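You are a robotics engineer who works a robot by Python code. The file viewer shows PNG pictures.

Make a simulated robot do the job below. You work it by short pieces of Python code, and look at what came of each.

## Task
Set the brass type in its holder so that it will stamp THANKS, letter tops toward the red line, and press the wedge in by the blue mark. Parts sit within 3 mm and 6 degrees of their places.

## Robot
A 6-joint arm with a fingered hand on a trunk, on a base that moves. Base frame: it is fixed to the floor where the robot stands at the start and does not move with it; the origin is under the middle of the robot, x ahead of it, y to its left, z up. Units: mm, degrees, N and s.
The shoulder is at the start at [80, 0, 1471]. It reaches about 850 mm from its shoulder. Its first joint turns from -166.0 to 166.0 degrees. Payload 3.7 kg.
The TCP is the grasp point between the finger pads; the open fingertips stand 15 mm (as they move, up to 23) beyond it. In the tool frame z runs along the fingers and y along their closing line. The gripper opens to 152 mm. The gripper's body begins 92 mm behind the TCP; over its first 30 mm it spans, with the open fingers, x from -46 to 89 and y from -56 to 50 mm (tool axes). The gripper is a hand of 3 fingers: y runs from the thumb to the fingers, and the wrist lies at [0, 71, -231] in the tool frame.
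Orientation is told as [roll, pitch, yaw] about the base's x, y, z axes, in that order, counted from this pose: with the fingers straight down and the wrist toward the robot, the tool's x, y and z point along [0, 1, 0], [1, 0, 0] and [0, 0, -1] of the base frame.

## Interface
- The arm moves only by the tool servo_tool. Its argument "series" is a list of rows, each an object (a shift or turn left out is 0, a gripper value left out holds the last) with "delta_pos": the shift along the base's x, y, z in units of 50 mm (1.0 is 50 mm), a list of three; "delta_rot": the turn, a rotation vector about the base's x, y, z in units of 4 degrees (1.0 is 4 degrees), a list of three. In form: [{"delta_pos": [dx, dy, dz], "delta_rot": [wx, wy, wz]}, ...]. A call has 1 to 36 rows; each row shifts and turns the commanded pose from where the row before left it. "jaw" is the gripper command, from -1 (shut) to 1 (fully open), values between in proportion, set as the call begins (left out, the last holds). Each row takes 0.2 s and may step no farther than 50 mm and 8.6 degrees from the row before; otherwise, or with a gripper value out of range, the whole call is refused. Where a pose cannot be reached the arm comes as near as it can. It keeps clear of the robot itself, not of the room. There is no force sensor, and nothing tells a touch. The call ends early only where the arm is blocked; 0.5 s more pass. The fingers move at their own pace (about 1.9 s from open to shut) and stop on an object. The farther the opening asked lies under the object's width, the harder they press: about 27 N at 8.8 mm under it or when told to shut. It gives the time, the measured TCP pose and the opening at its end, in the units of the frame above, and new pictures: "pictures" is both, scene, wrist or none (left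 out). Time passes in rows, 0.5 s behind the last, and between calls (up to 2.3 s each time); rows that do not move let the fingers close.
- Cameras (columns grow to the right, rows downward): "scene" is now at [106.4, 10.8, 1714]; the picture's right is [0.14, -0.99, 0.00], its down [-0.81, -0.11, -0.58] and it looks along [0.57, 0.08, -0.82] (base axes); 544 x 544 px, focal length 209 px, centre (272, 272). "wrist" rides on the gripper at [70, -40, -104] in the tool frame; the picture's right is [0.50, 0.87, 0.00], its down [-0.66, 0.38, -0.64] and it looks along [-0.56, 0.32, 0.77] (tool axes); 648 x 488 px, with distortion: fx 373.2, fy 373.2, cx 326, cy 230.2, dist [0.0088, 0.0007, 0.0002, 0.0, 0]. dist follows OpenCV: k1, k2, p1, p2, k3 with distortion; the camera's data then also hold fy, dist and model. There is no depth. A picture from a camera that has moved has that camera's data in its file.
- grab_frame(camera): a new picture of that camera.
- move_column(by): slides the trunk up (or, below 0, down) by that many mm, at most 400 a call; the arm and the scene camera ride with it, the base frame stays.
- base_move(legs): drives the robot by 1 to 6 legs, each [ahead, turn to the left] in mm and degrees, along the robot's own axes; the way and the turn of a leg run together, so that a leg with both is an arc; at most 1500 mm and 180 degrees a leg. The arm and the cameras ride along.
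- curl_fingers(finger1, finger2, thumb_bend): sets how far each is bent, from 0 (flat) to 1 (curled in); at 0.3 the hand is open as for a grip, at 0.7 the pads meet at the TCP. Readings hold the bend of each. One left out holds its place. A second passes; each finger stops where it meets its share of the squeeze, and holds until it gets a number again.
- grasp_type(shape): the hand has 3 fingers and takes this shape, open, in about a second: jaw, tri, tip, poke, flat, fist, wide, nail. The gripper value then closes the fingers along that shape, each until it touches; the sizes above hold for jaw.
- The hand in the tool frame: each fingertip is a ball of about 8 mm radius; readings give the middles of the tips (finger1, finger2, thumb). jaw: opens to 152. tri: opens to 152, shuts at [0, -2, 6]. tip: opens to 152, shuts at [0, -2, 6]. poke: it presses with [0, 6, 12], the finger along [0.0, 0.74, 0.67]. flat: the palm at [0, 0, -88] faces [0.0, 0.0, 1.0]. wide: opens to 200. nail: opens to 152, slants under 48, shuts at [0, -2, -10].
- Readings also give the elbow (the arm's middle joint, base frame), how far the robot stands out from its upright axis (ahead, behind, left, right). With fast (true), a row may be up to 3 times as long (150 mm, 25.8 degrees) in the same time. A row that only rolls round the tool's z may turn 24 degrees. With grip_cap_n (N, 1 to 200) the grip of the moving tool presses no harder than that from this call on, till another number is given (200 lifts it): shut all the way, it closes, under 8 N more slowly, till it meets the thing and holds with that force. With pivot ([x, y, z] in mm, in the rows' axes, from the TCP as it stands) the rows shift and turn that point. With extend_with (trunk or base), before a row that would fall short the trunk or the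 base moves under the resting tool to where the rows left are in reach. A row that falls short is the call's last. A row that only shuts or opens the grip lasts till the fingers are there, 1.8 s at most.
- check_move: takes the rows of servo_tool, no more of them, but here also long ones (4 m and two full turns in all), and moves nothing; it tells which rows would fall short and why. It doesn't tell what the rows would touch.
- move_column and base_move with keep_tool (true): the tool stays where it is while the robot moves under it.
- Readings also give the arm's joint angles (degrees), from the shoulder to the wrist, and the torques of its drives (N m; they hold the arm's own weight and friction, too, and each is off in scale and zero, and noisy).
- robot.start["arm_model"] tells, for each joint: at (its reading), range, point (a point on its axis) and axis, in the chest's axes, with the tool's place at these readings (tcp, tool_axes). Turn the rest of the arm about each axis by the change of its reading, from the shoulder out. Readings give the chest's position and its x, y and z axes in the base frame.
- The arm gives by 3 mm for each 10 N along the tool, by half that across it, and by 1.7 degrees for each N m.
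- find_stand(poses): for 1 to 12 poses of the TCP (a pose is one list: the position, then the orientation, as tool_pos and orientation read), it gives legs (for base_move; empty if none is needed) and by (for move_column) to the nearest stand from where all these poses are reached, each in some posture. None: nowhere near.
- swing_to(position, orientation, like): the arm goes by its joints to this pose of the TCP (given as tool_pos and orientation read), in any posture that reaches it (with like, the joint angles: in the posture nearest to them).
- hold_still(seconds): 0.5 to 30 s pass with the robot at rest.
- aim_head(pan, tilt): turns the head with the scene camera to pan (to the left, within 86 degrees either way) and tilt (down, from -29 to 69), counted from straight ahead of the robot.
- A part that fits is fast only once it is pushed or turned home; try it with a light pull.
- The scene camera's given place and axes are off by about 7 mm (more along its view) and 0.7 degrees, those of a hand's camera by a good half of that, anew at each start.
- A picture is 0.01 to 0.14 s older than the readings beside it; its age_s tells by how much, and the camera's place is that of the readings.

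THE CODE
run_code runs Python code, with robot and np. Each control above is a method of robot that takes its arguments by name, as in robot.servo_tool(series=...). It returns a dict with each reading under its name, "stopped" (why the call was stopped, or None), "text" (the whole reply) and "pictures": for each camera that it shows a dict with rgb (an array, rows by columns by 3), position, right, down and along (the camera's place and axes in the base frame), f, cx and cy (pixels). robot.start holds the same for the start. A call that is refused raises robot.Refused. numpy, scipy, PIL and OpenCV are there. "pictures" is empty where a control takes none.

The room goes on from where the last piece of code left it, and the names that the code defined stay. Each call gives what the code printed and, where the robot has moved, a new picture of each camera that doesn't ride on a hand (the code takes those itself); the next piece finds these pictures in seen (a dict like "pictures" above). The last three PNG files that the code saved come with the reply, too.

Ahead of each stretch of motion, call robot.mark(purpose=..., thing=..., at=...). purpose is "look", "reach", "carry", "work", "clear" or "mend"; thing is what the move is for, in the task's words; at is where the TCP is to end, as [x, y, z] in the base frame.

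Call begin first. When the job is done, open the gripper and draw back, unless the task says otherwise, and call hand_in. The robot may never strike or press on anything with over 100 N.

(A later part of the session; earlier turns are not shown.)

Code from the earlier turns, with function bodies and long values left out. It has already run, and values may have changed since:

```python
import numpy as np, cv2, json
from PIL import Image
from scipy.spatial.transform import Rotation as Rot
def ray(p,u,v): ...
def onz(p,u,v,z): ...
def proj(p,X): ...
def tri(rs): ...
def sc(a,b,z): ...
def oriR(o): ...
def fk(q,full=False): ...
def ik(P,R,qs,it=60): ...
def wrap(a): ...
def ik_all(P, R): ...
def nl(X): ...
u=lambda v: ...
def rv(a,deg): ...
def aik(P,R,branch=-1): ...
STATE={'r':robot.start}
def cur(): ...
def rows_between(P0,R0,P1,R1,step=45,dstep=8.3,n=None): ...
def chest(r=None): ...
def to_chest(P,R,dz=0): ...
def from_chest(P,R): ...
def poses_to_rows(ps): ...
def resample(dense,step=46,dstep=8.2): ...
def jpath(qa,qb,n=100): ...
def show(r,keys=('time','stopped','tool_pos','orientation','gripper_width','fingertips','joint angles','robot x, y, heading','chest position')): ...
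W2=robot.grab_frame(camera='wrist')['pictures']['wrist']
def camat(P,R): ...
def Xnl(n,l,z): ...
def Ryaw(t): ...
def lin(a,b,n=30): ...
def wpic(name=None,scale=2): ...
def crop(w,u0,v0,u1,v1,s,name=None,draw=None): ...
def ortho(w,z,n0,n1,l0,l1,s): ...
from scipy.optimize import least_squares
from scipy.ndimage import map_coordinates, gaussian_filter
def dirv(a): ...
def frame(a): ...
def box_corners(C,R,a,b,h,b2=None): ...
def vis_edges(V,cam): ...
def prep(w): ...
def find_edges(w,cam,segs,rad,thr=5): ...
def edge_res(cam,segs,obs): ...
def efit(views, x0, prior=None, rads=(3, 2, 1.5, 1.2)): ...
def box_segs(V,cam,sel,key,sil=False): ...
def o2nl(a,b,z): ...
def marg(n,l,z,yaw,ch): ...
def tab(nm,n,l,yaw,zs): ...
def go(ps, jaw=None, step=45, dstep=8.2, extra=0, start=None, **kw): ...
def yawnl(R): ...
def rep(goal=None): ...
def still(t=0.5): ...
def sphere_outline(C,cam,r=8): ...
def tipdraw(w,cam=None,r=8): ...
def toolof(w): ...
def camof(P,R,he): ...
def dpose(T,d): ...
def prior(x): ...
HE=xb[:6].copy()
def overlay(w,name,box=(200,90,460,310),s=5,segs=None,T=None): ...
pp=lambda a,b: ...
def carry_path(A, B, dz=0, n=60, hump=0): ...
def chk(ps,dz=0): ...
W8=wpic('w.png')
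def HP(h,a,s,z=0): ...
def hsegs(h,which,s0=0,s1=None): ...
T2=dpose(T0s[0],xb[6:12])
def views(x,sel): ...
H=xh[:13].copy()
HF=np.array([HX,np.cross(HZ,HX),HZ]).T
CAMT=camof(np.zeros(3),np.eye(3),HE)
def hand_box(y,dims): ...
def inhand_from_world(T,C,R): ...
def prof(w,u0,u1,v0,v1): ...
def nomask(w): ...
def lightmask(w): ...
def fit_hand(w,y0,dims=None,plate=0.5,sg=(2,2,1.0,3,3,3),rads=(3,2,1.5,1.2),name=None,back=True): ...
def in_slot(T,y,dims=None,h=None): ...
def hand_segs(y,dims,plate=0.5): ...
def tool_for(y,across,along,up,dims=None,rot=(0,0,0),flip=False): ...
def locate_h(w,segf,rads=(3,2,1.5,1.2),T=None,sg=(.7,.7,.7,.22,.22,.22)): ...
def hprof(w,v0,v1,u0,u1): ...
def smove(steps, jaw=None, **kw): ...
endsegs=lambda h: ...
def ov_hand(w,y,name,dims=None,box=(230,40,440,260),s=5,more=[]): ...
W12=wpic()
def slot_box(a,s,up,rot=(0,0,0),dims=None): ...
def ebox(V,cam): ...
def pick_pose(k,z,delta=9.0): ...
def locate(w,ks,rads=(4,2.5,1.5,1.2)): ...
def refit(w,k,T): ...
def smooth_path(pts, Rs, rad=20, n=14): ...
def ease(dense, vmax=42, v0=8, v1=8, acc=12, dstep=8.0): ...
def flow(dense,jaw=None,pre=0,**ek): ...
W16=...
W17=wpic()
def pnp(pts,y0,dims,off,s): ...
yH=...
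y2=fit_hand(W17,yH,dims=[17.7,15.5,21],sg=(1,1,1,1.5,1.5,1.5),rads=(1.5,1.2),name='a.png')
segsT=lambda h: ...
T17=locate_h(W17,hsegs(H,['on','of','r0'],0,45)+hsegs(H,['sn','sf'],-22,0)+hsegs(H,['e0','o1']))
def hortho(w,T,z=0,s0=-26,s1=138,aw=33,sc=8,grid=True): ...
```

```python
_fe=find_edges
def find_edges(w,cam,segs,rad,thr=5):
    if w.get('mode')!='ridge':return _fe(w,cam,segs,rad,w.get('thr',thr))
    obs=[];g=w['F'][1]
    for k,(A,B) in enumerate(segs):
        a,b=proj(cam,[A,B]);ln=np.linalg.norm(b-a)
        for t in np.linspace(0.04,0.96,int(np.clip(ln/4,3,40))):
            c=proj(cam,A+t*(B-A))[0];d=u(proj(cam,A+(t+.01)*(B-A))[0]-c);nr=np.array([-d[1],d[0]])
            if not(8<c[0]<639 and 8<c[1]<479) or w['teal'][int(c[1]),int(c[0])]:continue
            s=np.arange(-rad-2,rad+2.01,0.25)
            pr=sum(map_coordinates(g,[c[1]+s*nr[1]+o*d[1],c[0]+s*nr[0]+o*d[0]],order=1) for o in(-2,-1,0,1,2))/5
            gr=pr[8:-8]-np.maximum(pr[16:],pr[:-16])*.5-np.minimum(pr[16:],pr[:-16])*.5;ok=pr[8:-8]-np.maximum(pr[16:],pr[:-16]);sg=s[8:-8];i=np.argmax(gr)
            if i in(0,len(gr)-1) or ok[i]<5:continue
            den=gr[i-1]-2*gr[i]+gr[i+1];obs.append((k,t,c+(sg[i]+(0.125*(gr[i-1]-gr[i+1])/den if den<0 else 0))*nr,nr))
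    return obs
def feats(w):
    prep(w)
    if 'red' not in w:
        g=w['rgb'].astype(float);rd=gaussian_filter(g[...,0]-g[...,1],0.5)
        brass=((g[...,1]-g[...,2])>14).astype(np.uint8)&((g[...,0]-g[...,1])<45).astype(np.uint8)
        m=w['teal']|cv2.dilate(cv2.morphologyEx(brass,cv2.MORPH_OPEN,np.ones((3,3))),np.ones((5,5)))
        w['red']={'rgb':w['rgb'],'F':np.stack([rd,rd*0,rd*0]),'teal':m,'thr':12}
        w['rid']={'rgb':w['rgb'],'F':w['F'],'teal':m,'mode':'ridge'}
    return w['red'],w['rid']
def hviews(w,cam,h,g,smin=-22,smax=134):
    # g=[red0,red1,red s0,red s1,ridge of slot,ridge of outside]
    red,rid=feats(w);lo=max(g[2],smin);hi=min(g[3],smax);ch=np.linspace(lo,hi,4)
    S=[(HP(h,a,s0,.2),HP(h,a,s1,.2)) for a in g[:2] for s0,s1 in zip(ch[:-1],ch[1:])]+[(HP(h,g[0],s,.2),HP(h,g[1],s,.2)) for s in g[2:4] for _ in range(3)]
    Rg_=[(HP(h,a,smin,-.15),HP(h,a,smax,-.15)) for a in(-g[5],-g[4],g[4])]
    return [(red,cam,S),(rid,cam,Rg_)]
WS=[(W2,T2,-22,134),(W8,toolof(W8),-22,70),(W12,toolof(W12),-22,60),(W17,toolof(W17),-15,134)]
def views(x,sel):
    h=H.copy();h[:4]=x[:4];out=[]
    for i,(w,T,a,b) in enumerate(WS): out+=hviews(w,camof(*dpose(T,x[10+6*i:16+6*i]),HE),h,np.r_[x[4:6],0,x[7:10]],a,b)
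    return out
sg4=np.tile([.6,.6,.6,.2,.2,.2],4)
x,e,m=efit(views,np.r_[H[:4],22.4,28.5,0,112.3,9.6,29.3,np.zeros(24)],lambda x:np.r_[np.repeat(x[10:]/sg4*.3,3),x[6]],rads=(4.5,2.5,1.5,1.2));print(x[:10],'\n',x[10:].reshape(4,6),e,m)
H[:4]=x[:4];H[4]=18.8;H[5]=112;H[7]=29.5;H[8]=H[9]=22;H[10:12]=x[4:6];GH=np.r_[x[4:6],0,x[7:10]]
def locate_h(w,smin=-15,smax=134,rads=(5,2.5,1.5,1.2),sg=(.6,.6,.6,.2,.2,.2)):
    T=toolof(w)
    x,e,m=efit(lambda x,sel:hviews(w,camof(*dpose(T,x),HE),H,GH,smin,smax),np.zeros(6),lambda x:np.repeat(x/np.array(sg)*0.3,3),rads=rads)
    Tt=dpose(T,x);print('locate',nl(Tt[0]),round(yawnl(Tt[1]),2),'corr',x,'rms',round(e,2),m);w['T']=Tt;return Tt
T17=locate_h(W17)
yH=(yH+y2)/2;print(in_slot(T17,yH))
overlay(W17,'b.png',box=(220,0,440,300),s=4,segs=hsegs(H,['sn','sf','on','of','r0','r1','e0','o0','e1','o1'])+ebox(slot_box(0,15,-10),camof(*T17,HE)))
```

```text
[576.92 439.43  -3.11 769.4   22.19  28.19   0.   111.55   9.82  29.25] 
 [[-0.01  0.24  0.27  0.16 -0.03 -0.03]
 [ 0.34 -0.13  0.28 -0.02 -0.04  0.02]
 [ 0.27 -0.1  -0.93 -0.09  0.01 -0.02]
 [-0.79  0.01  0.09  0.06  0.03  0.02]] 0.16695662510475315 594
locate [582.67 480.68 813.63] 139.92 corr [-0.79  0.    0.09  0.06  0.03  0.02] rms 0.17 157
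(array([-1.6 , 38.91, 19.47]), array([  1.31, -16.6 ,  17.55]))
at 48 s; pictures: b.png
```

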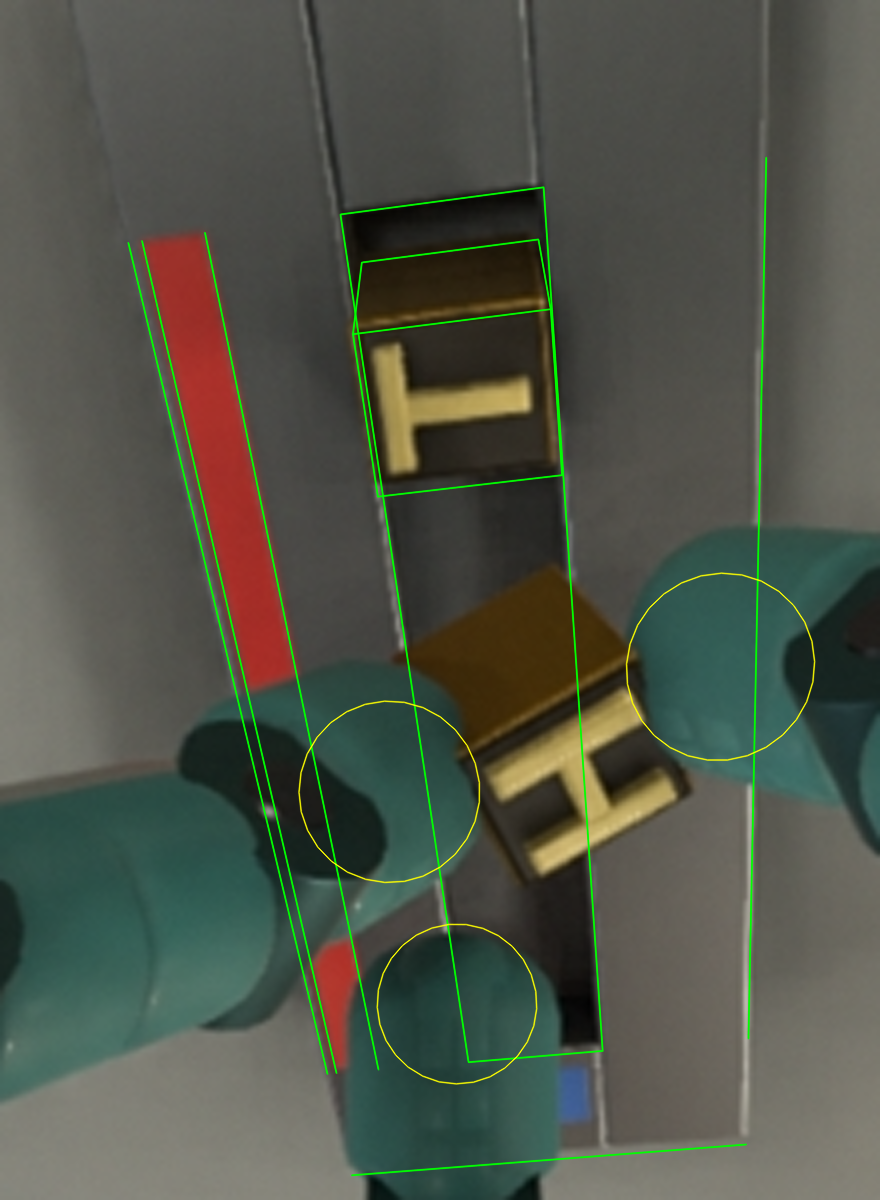

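```python
H[5]=111;H[9]=21.3;H[8]=21.8
DH=[17.7,15.5,21]
G=tool_for(yH,0,34.5,5,dims=DH,flip=True)
ps=lin(T17,G);chk(ps,90)
robot.mark(purpose='mend',thing='brass type H (turned in the pinch)',at=G[0].tolist())
r=robot.move_column(by=90,keep_tool=True);STATE['r']=r;rep()
w=wpic();Tn=locate_h(w)
def flow(dense,jaw=None,pre=0,post=0,**ek):
    Zr=[{'delta_pos':[0,0,0]}]
    rows=Zr*pre+poses_to_rows(ease(dense,**ek))+Zr*post;kw={} if jaw is None else {'jaw':jaw/76-1}
    for i in range(0,len(rows),36):
        r=robot.servo_tool(series=rows[i:i+36],**(kw if i==0 else {}));STATE['r']=r
        if r['stopped']:print(r['text']);break
    rep(dense[-1]);return r
flow(lin(Tn,G),vmax=6,v0=4,v1=3,dstep=4,post=2)
W18=wpic();T18=locate_h(W18);print(in_slot(T18,yH,DH))
ov_hand(W18,yH,'a.png',dims=DH,box=(220,40,470,290),s=5,more=ebox(slot_box(0,14.6,-10),camof(*T18,HE)));crop(W18,280,90,430,245,7,'b.png');
```

```text
margin 9.4 max tilt 16.3 min z 796.5
t=50.3 stop=None nl=[581.85 481.78 813.7 ] yaw=139.8 rp=[-0.5, 0.5] w=14.9 bend=[0.59, 0.62, 0.7] ch=1334.6
   tips [[22.4, 13.2, 9.8], [-20.1, 11.8, 5.9], [-0.4, -6.8, 5.0]] q [-40.0, 10.7, 0.0, 95.2, -39.9, -95.8, -107.0] tq [0.11, 8.56, 0.61, 5.43, -0.57, 0.04, -0.03]
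locate [583.01 481.08 813.47] 139.85 corr [-0.13 -0.92  0.35 -0.01  0.04  0.  ] rms 0.17 157
t=52.4 stop=None nl=[591.25 474.44 798.6 ] yaw=121.3 rp=[12.6, -10.3] w=14.9 bend=[0.59, 0.62, 0.7] ch=1334.5 err=[-0.01  0.83  2.06] [-0.24  0.01  0.27]
   tips [[22.4, 13.2, 9.8], [-20.1, 11.8, 5.9], [-0.4, -6.8, 5.0]] q [-31.8, 23.5, 0.0, 73.3, -30.9, -105.9, -100.8] tq [0.17, 11.92, 0.56, 4.75, -0.45, -0.3, -0.1]
locate [591.   473.42 797.89] 121.24 corr [-0.91 -0.22 -0.17  0.44 -0.18 -0.12] rms 0.16 126
(array([-0.21, 34.4 ,  6.33]), array([ 0.34, -0.1 ,  0.14]))
at 52 s; pictures: scene, a.png, b.png
```

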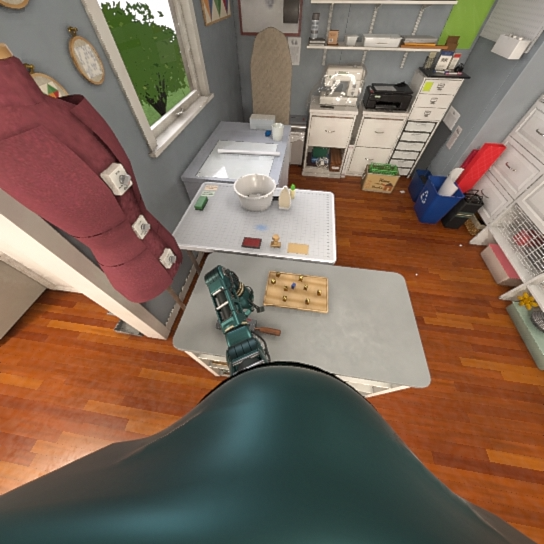

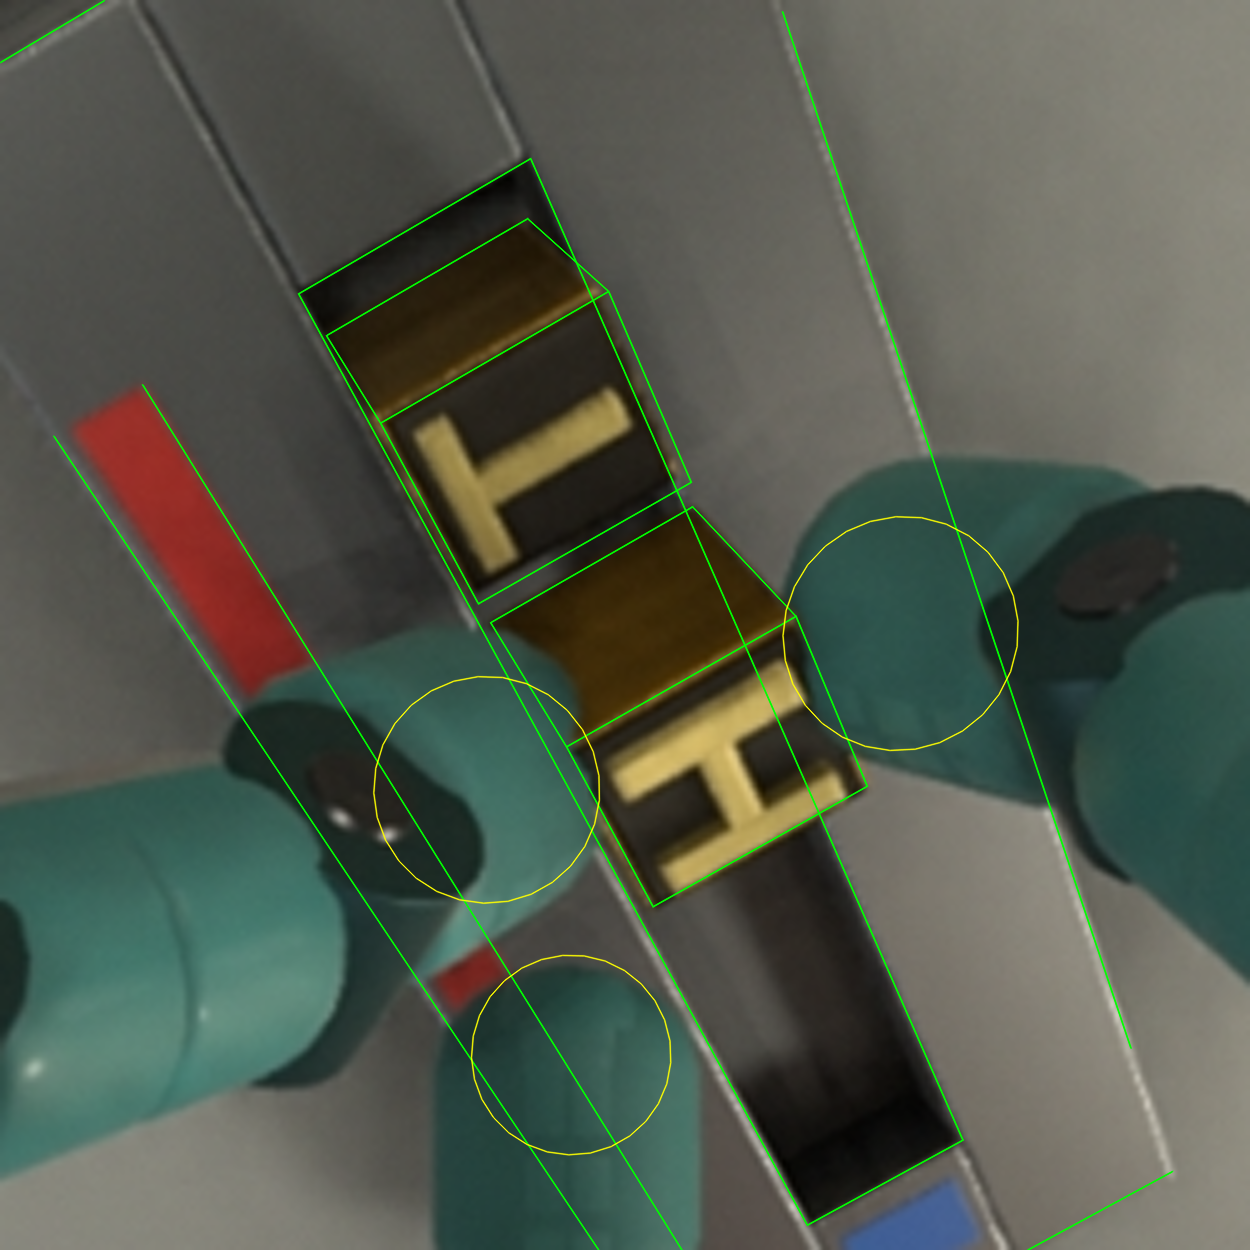

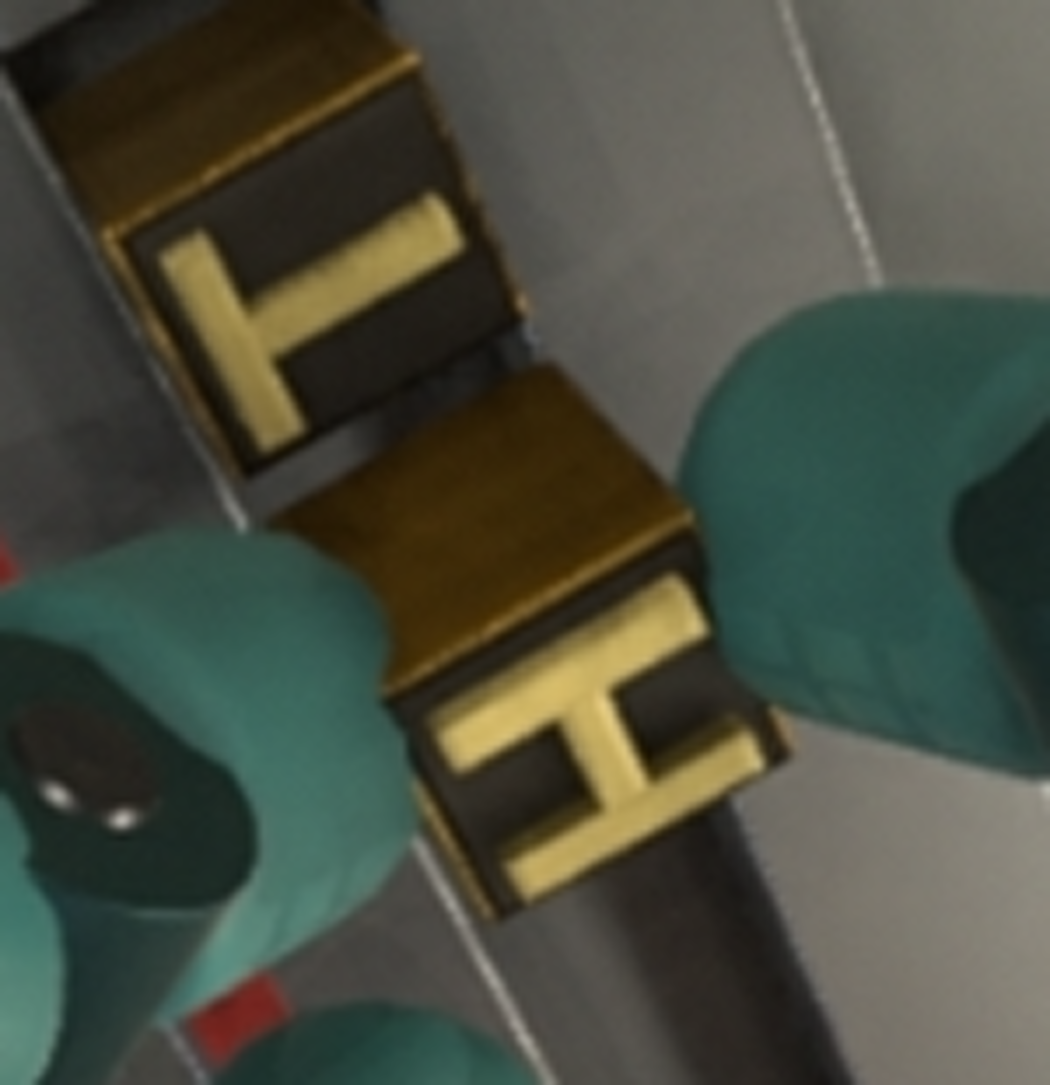

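```python
robot.mark(purpose='carry',thing='brass type H',at=tool_for(yH,0,23.5,-4.7,dims=DH,flip=True)[0].tolist())
smove([(0.2,0,-2.5),(0,0,-2.3)])
W19=wpic();T19=locate_h(W19);f,ro=in_slot(T19,yH,DH);print(f,ro)
if abs(f[0])<0.4:
    smove([(-f[0],0,-1.2)]+[(0,0,(-4.6-f[2]+1.2)/2)]*2)
    W19=wpic();T19=locate_h(W19);print(in_slot(T19,yH,DH))
ov_hand(W19,yH,'a.png',dims=DH,box=(220,40,470,290),s=5,more=ebox(slot_box(0,14.6,-11),camof(*T19,HE)));crop(W19,280,90,430,245,7,'b.png');
```

```text
t=53.1 stop=None nl=[591.53 474.54 793.3 ] yaw=121.3 rp=[12.6, -10.3] w=14.9 bend=[0.59, 0.62, 0.7] ch=1334.5
   tips [[22.4, 13.2, 9.8], [-20.1, 11.8, 5.9], [-0.4, -6.8, 5.0]] q [-31.8, 23.6, 0.0, 72.3, -30.8, -105.1, -100.3] tq [0.08, 11.44, 0.63, 4.77, -0.36, -0.22, -0.02]
locate [591.27 473.36 793.44] 121.24 corr [-1.24  0.06 -0.43  0.36 -0.19 -0.14] rms 0.16 127
[ 0.08 34.33  1.87] [ 0.28 -0.14  0.15]
t=54.1 stop=None nl=[590.62 473.8  785.2 ] yaw=121.3 rp=[12.6, -10.3] w=14.9 bend=[0.59, 0.62, 0.7] ch=1334.5
   tips [[22.4, 13.2, 9.8], [-20.1, 11.8, 5.9], [-0.4, -6.8, 5.0]] q [-31.8, 23.6, 0.0, 70.6, -30.6, -103.7, -99.5] tq [0.05, 11.97, 0.59, 4.74, -0.35, -0.24, -0.01]
locate [591.24 473.46 786.39] 121.28 corr [-0.37 -0.21  0.79  0.41 -0.23 -0.1 ] rms 0.16 129
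(array([ 0.05, 34.43, -5.19]), array([ 0.32, -0.15,  0.19]))
at 54 s; pictures: scene, a.png, b.png
```

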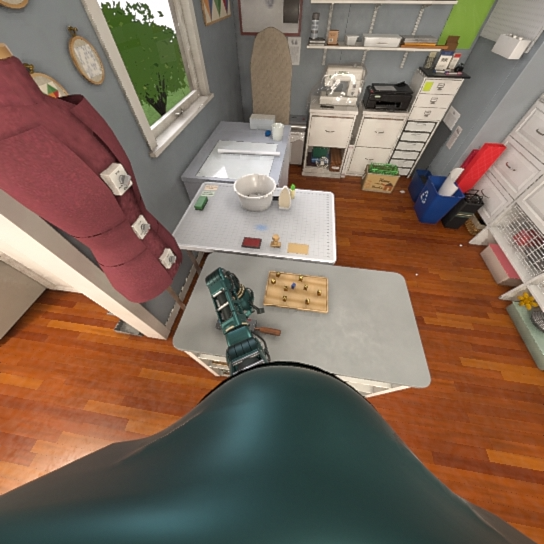

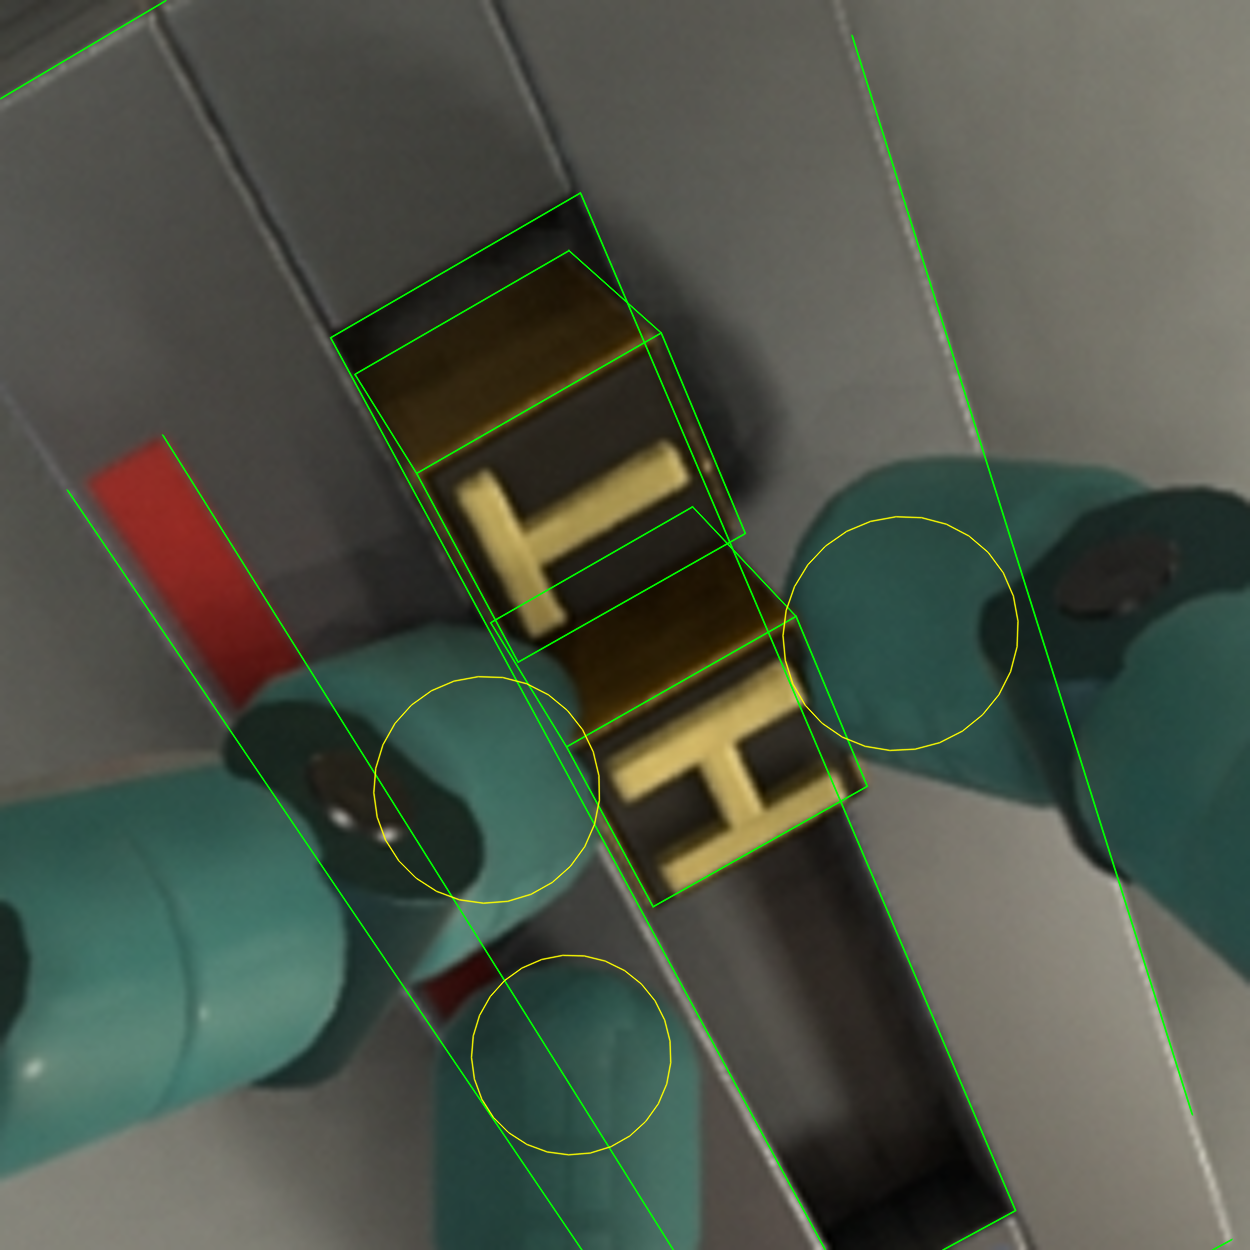

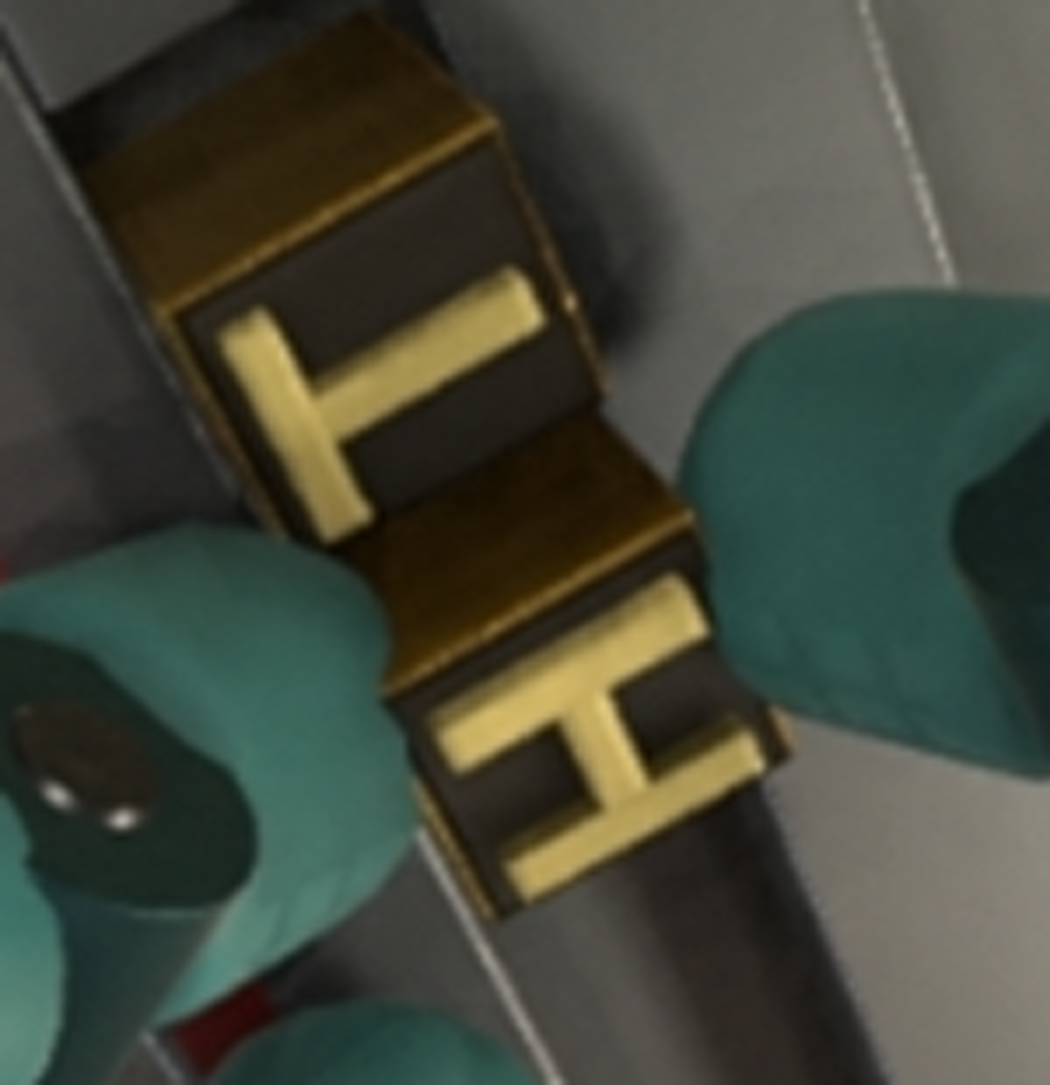

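```python
smove([(0,-3,0.1),(0,-3.5,0),(0,-2.5,0),(0,-1.7,0),(0,0,0)])
W20=wpic();T20=locate_h(W20);print(in_slot(T20,yH,DH))
ov_hand(W20,yH,'a.png',dims=DH,box=(220,40,470,290),s=5,more=ebox(slot_box(0,7.9,-11),camof(*T20,HE)));crop(W20,280,90,430,245,7,'b.png');
```

```text
t=55.2 stop=None nl=[590.87 464.47 788.7 ] yaw=121.3 rp=[12.5, -10.3] w=14.8 bend=[0.59, 0.62, 0.71] ch=1334.5
   tips [[23.1, 12.9, 9.3], [-20.1, 11.8, 5.9], [0.1, -5.3, 5.1]] q [-30.6, 22.4, 0.0, 72.8, -30.8, -103.9, -101.0] tq [0.79, 10.48, 0.58, 4.59, -0.75, -0.38, -0.14]
locate [590.85 463.39 787.54] 121.27 corr [-0.73 -0.38 -0.16  0.38 -0.21 -0.12] rms 0.17 112
(array([ 0.24, 24.37, -4.05]), array([ 0.34, -0.24,  0.16]))
at 55 s; pictures: scene, a.png, b.png
```

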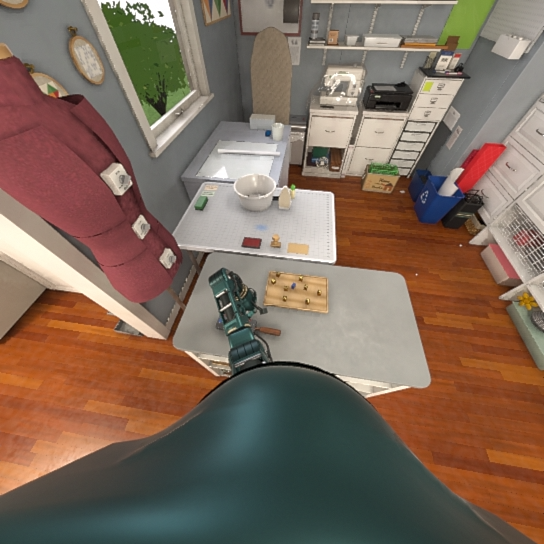

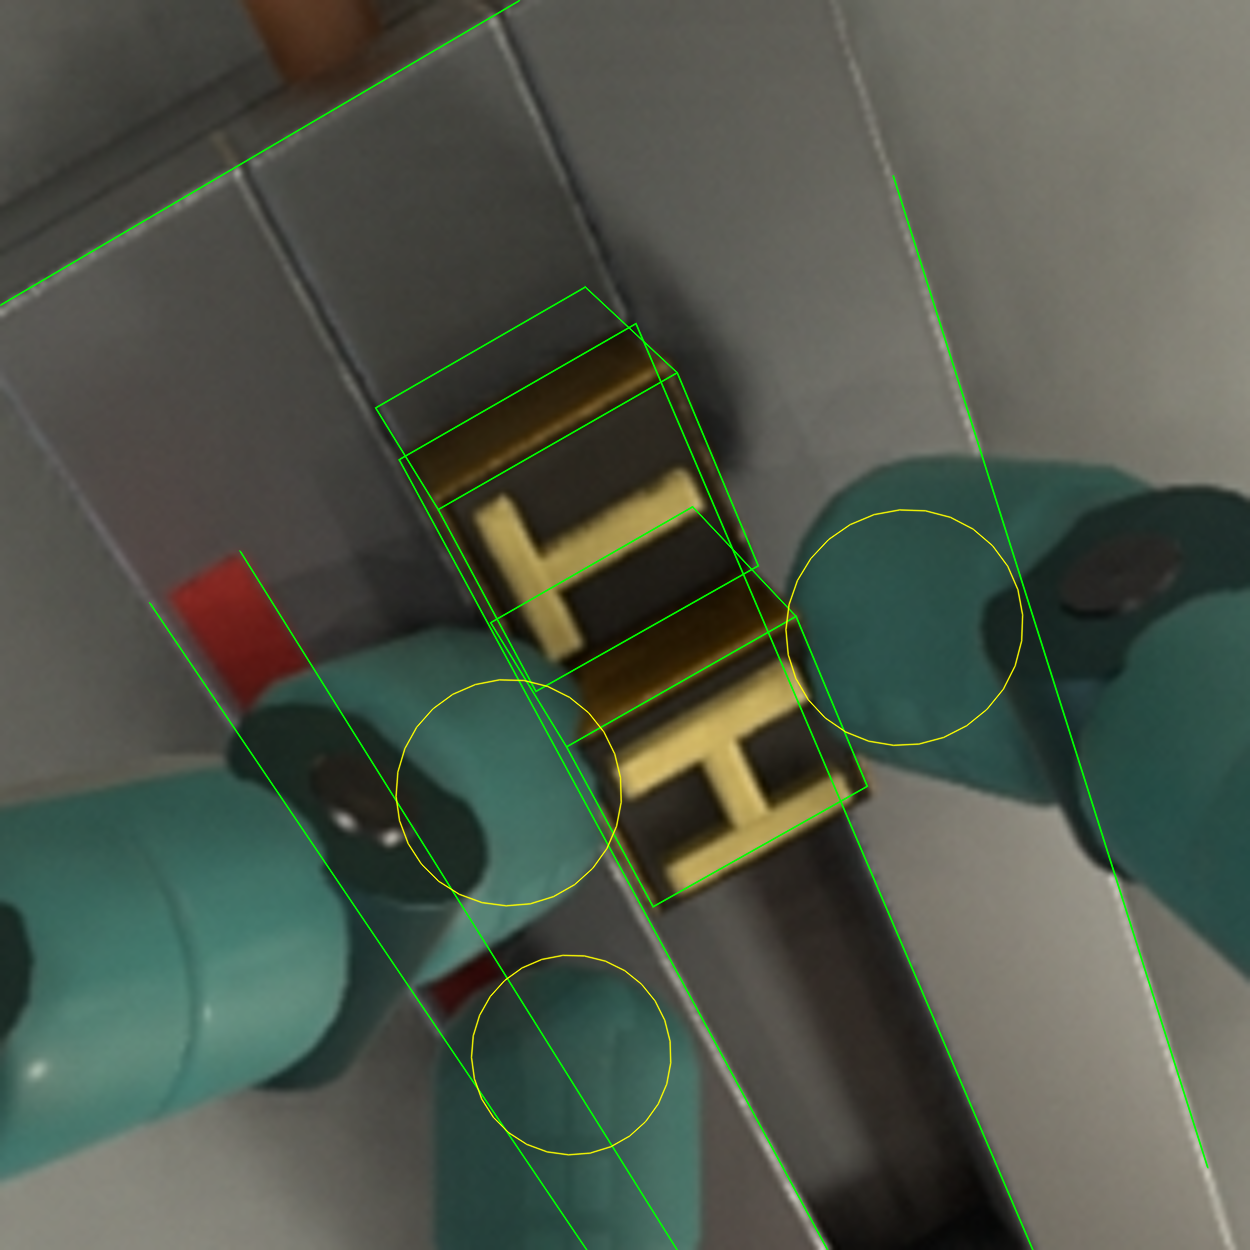

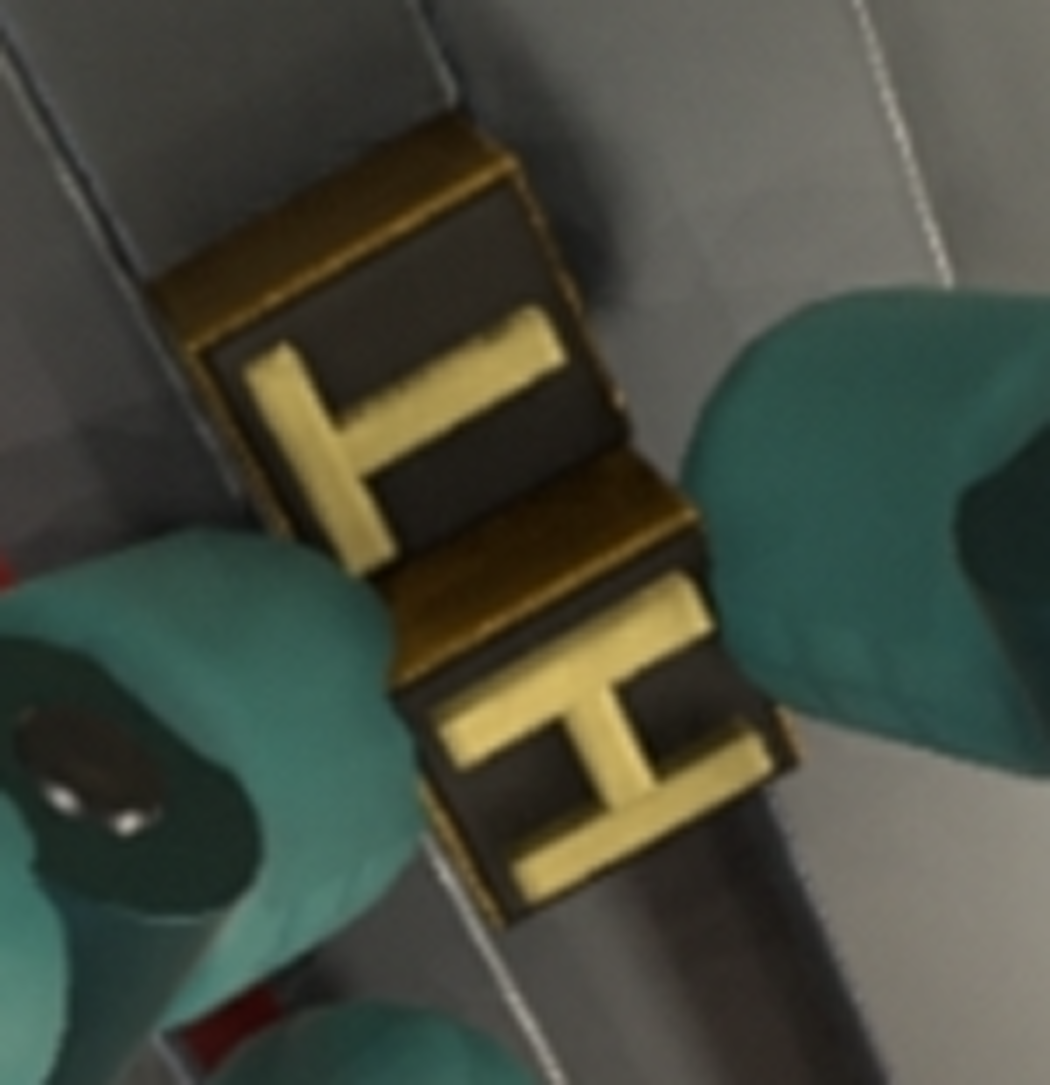

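```python
robot.mark(purpose='clear',thing='brass type H',at=(T20[0]+[0,0,28]).tolist())
r=robot.curl_fingers(finger1=0.572,thumb_bend=0.672);STATE['r']=r;rep()
W21=wpic();crop(W21,280,90,430,245,7,'b.png')
smove([(0,0.5,4),(0,0,9),(0,0,15)])
W22=wpic();T22=locate_h(W22)
def ov_slot(w,name,ss,box=(200,0,470,270),s=4,up=-11):
    cam=camof(*w['T'],HE);overlay(w,name,box=box,s=s,segs=hsegs(H,['sn','sf','e0','e1'])+sum([[(V[i],V[(i+1)%4]) for i in range(4)] for V in [slot_box(0,q,up) for q in ss]],[]))
ov_slot(W22,'a.png',[7.9,23.6])
```

```text
t=56.5 stop=None nl=[589.33 463.73 787.1 ] yaw=121.3 rp=[12.6, -10.3] w=30.0 bend=[0.55, 0.62, 0.66] ch=1334.5
   tips [[30.4, 17.8, 7.7], [-20.1, 11.8, 5.9], [-0.3, -15.2, 5.4]] q [-30.7, 22.3, 0.0, 73.0, -30.8, -104.0, -101.0] tq [0.12, 11.51, 0.63, 4.56, -0.38, -0.26, -0.03]
t=57.5 stop=None nl=[590.68 464.73 814.8 ] yaw=121.3 rp=[12.5, -10.3] w=27.0 bend=[0.57, 0.62, 0.66] ch=1334.5
   tips [[27.9, 15.4, 5.0], [-20.1, 11.8, 5.9], [-0.3, -15.2, 5.4]] q [-30.7, 22.3, 0.0, 78.9, -31.8, -109.0, -104.1] tq [0.06, 11.64, 0.59, 4.36, -0.39, -0.23, -0.06]
locate [590.35 463.23 814.5 ] 121.26 corr [-1.   -0.68 -0.06  0.16  0.03 -0.08] rms 0.15 111
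at 58 s; pictures: scene, b.png, a.png
```

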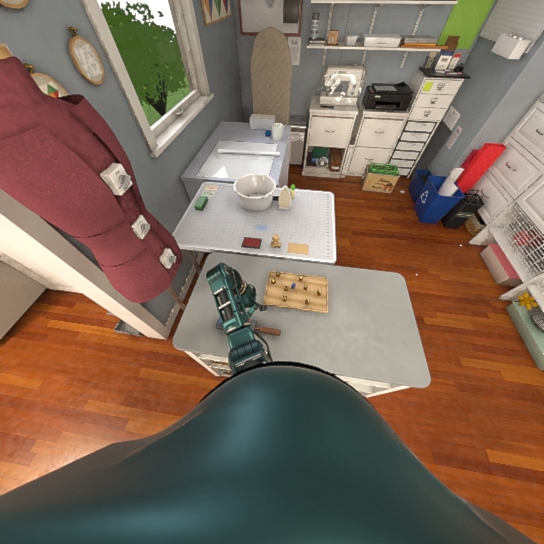

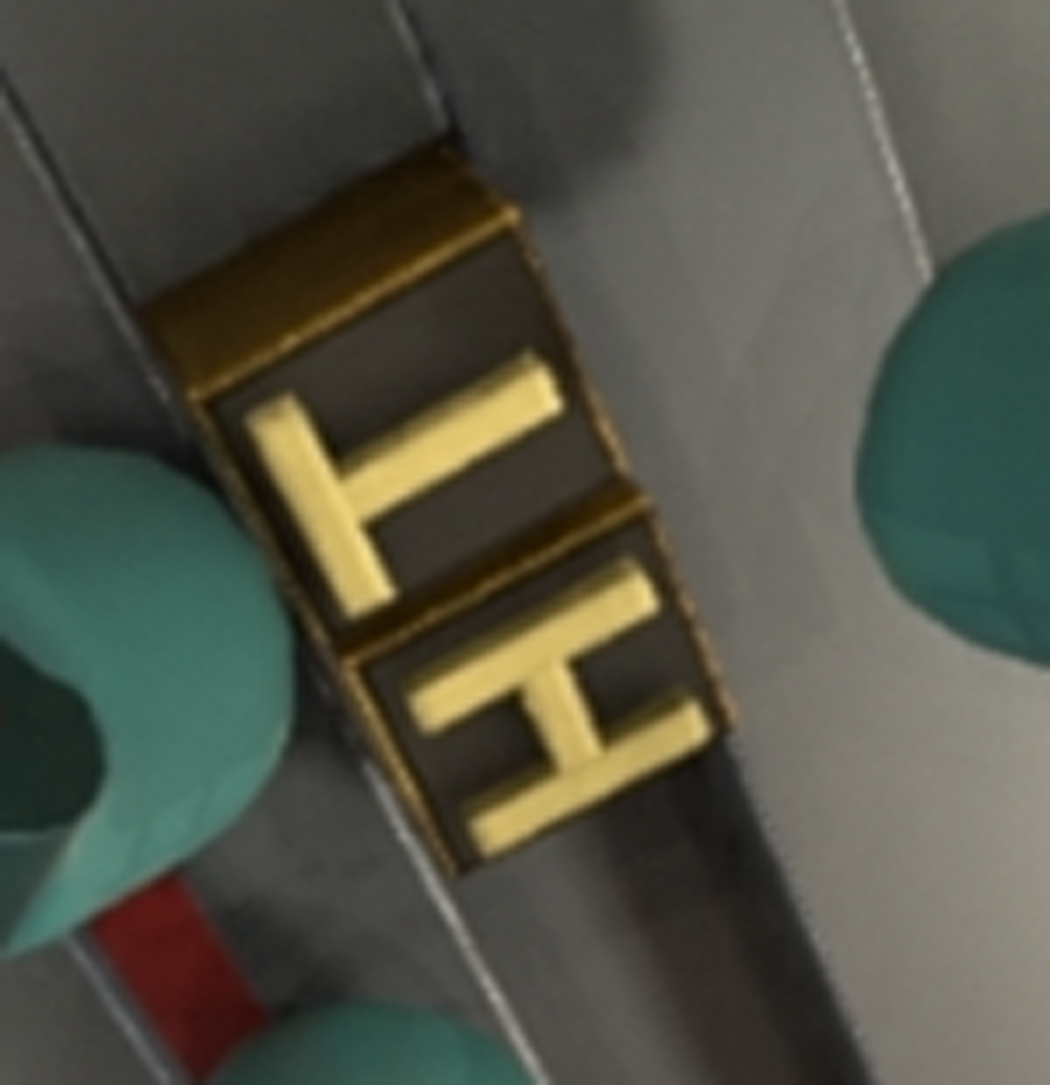

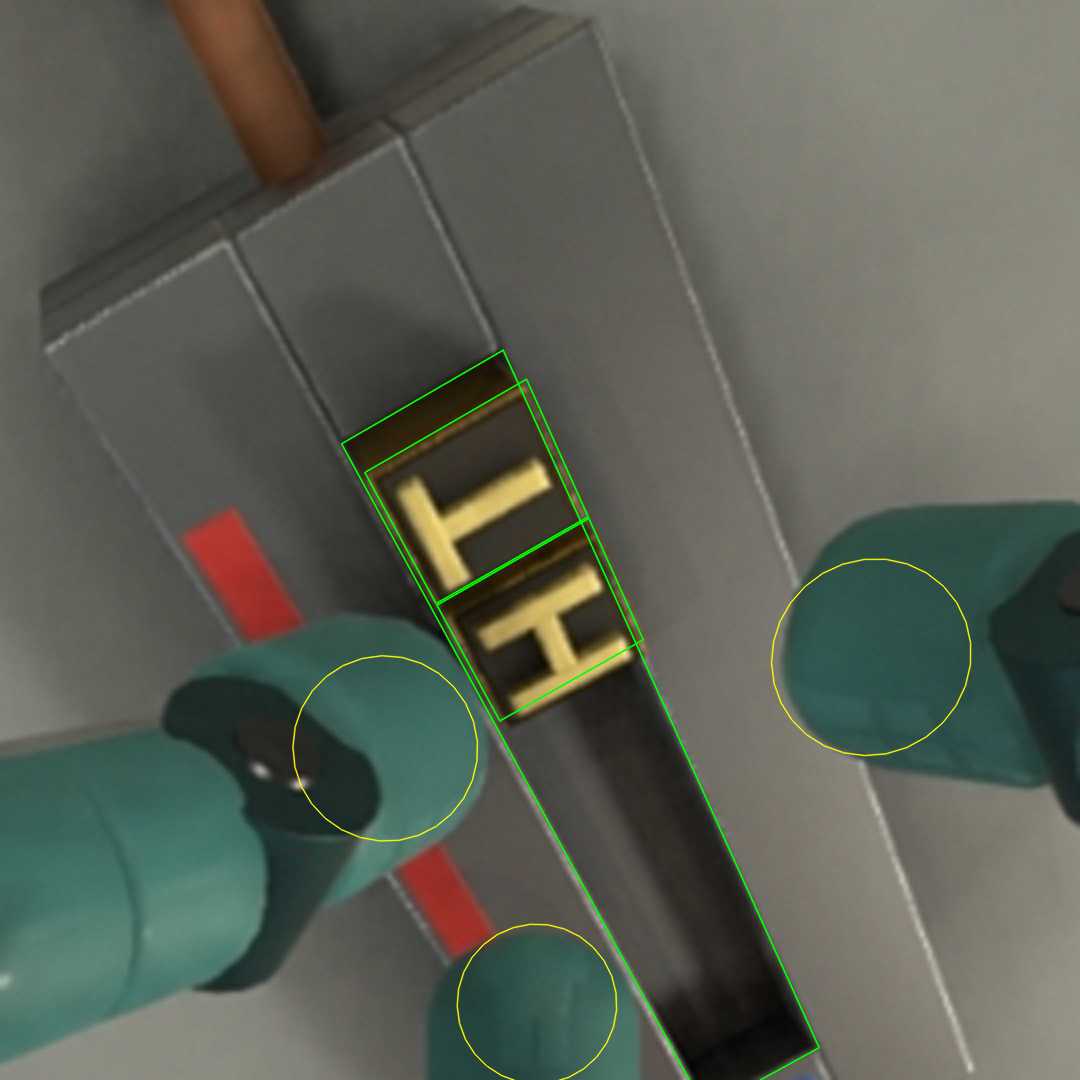

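```python
dz=1245-chest()[0][2]
Gh=pick_pose('A',801,6.5);Gu=(Gh[0]-[0,0,dz],Gh[1])
print(aik(*to_chest(*Gu)),aik(*to_chest(*pick_pose('A',769,6.5),dz)))
ps=carry_path(T22,Gu,hump=15,n=120);m=chk(ps)
def lowest(ps):
    pts=np.array([[x,y,z] for x in(-50,95) for y in(-62,55) for z in(-92,-125)]+[[25,14,14],[-25,14,14],[0,-28,14],[50,30,-10],[-50,30,-10],[0,-58,-10],[0,0,24]])
    return round(min((p[0]+pts@p[1].T)[:,2].min() for p in ps[8:]),1)
print(lowest(ps),len(ease(ps)))
rows=poses_to_rows(ease(ps));print(robot.check_move(series=rows[:36])['text'])
qa,_=aik(*to_chest(*T22));qb,_=aik(*to_chest(*Gu));pj=jpath(qa,qb,120);chk(pj);print(lowest(pj),[nl(p[0]).round() for p in pj[::17]])
```

```text
(array([ 10.83,  49.55,   0.  ,  43.99,  35.71, -74.84, 115.01]), np.float64(40.164490765878526)) (array([ 10.83,  51.45,   0.  ,  32.98,  37.57, -67.52, 109.27]), np.float64(30.979015120708702))
margin 2.8 max tilt 45.5 min z 814.5
800.1 35
every row is in reach
fingertips at the last pose, as now bent (base frame): [[873.0, -66.0, 885.0], [851.0, -23.0, 885.0], [884.0, -26.0, 885.0]]
code21:18: RuntimeWarning: invalid value encountered in arccos
  ms=[aik(*to_chest(*p,dz))[1] for p in ps];tl=[np.degrees(np.arccos(-p[1][2,2])) for p in ps]
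margin 6.0 max tilt 45.5 min z 811.7
788.4 [array([590., 463., 815.]), array([671., 490., 815.]), array([756., 481., 833.]), array([826., 435., 856.]), array([866., 366., 872.]), array([871., 300., 876.]), array([853., 259., 877.]), array([835., 251., 890.])]
at 58 s; pictures: scene
```

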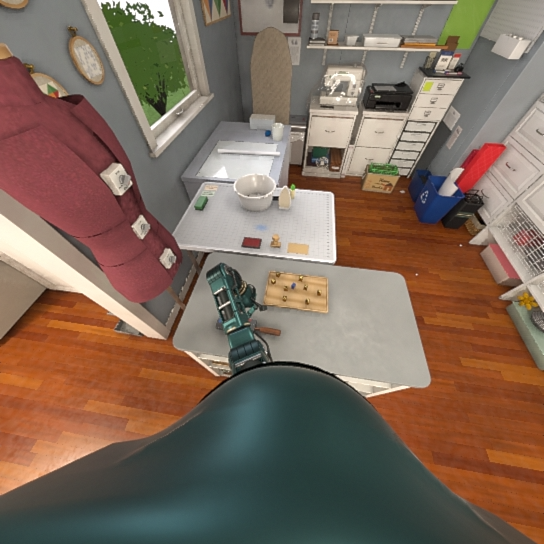

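```python
robot.mark(purpose='reach',thing='brass type A',at=pick_pose('A',769,6.5)[0].tolist())
flow(ps,jaw=32)
r=robot.move_column(by=float(round(dz)));STATE['r']=r;rep()
W23=wpic();T23=locate(W23,['A','K','F','J']);overlay(W23,'a.png',box=(130,40,520,330),s=3)
```

```text
t=64.8 stop=None nl=[835.02 252.09 889.9 ] yaw=-129.4 rp=[0.0, 0.2] w=33.1 bend=[0.61, 0.62, 0.61] ch=1334.5 err=[ 0.17  1.26 -0.6 ] [ 0.11 -0.17 -0.28]
   tips [[21.8, 12.2, 6.1], [-20.1, 11.8, 5.9], [0.2, -25.4, 5.8]] q [10.7, 49.2, 0.0, 44.9, 35.6, -74.9, 115.6] tq [0.14, 17.21, 0.62, 4.68, 0.58, 0.31, -0.03]
t=66.5 stop=None nl=[835.05 252.   800.6 ] yaw=-129.2 rp=[0.4, 0.2] w=33.1 bend=[0.61, 0.62, 0.61] ch=1244.5
   tips [[21.8, 12.2, 6.1], [-20.1, 11.8, 5.9], [0.2, -25.4, 5.8]] q [10.7, 49.2, 0.0, 44.7, 35.6, -74.8, 115.3] tq [0.05, 17.09, 0.66, 4.94, 0.55, 0.3, -0.04]
locate [834.54 250.48 800.89] -129.12 corr [-1.46 -0.44  0.16 -0.27  0.19  0.06] rms 0.36 164
at 66 s; pictures: scene, a.png
```

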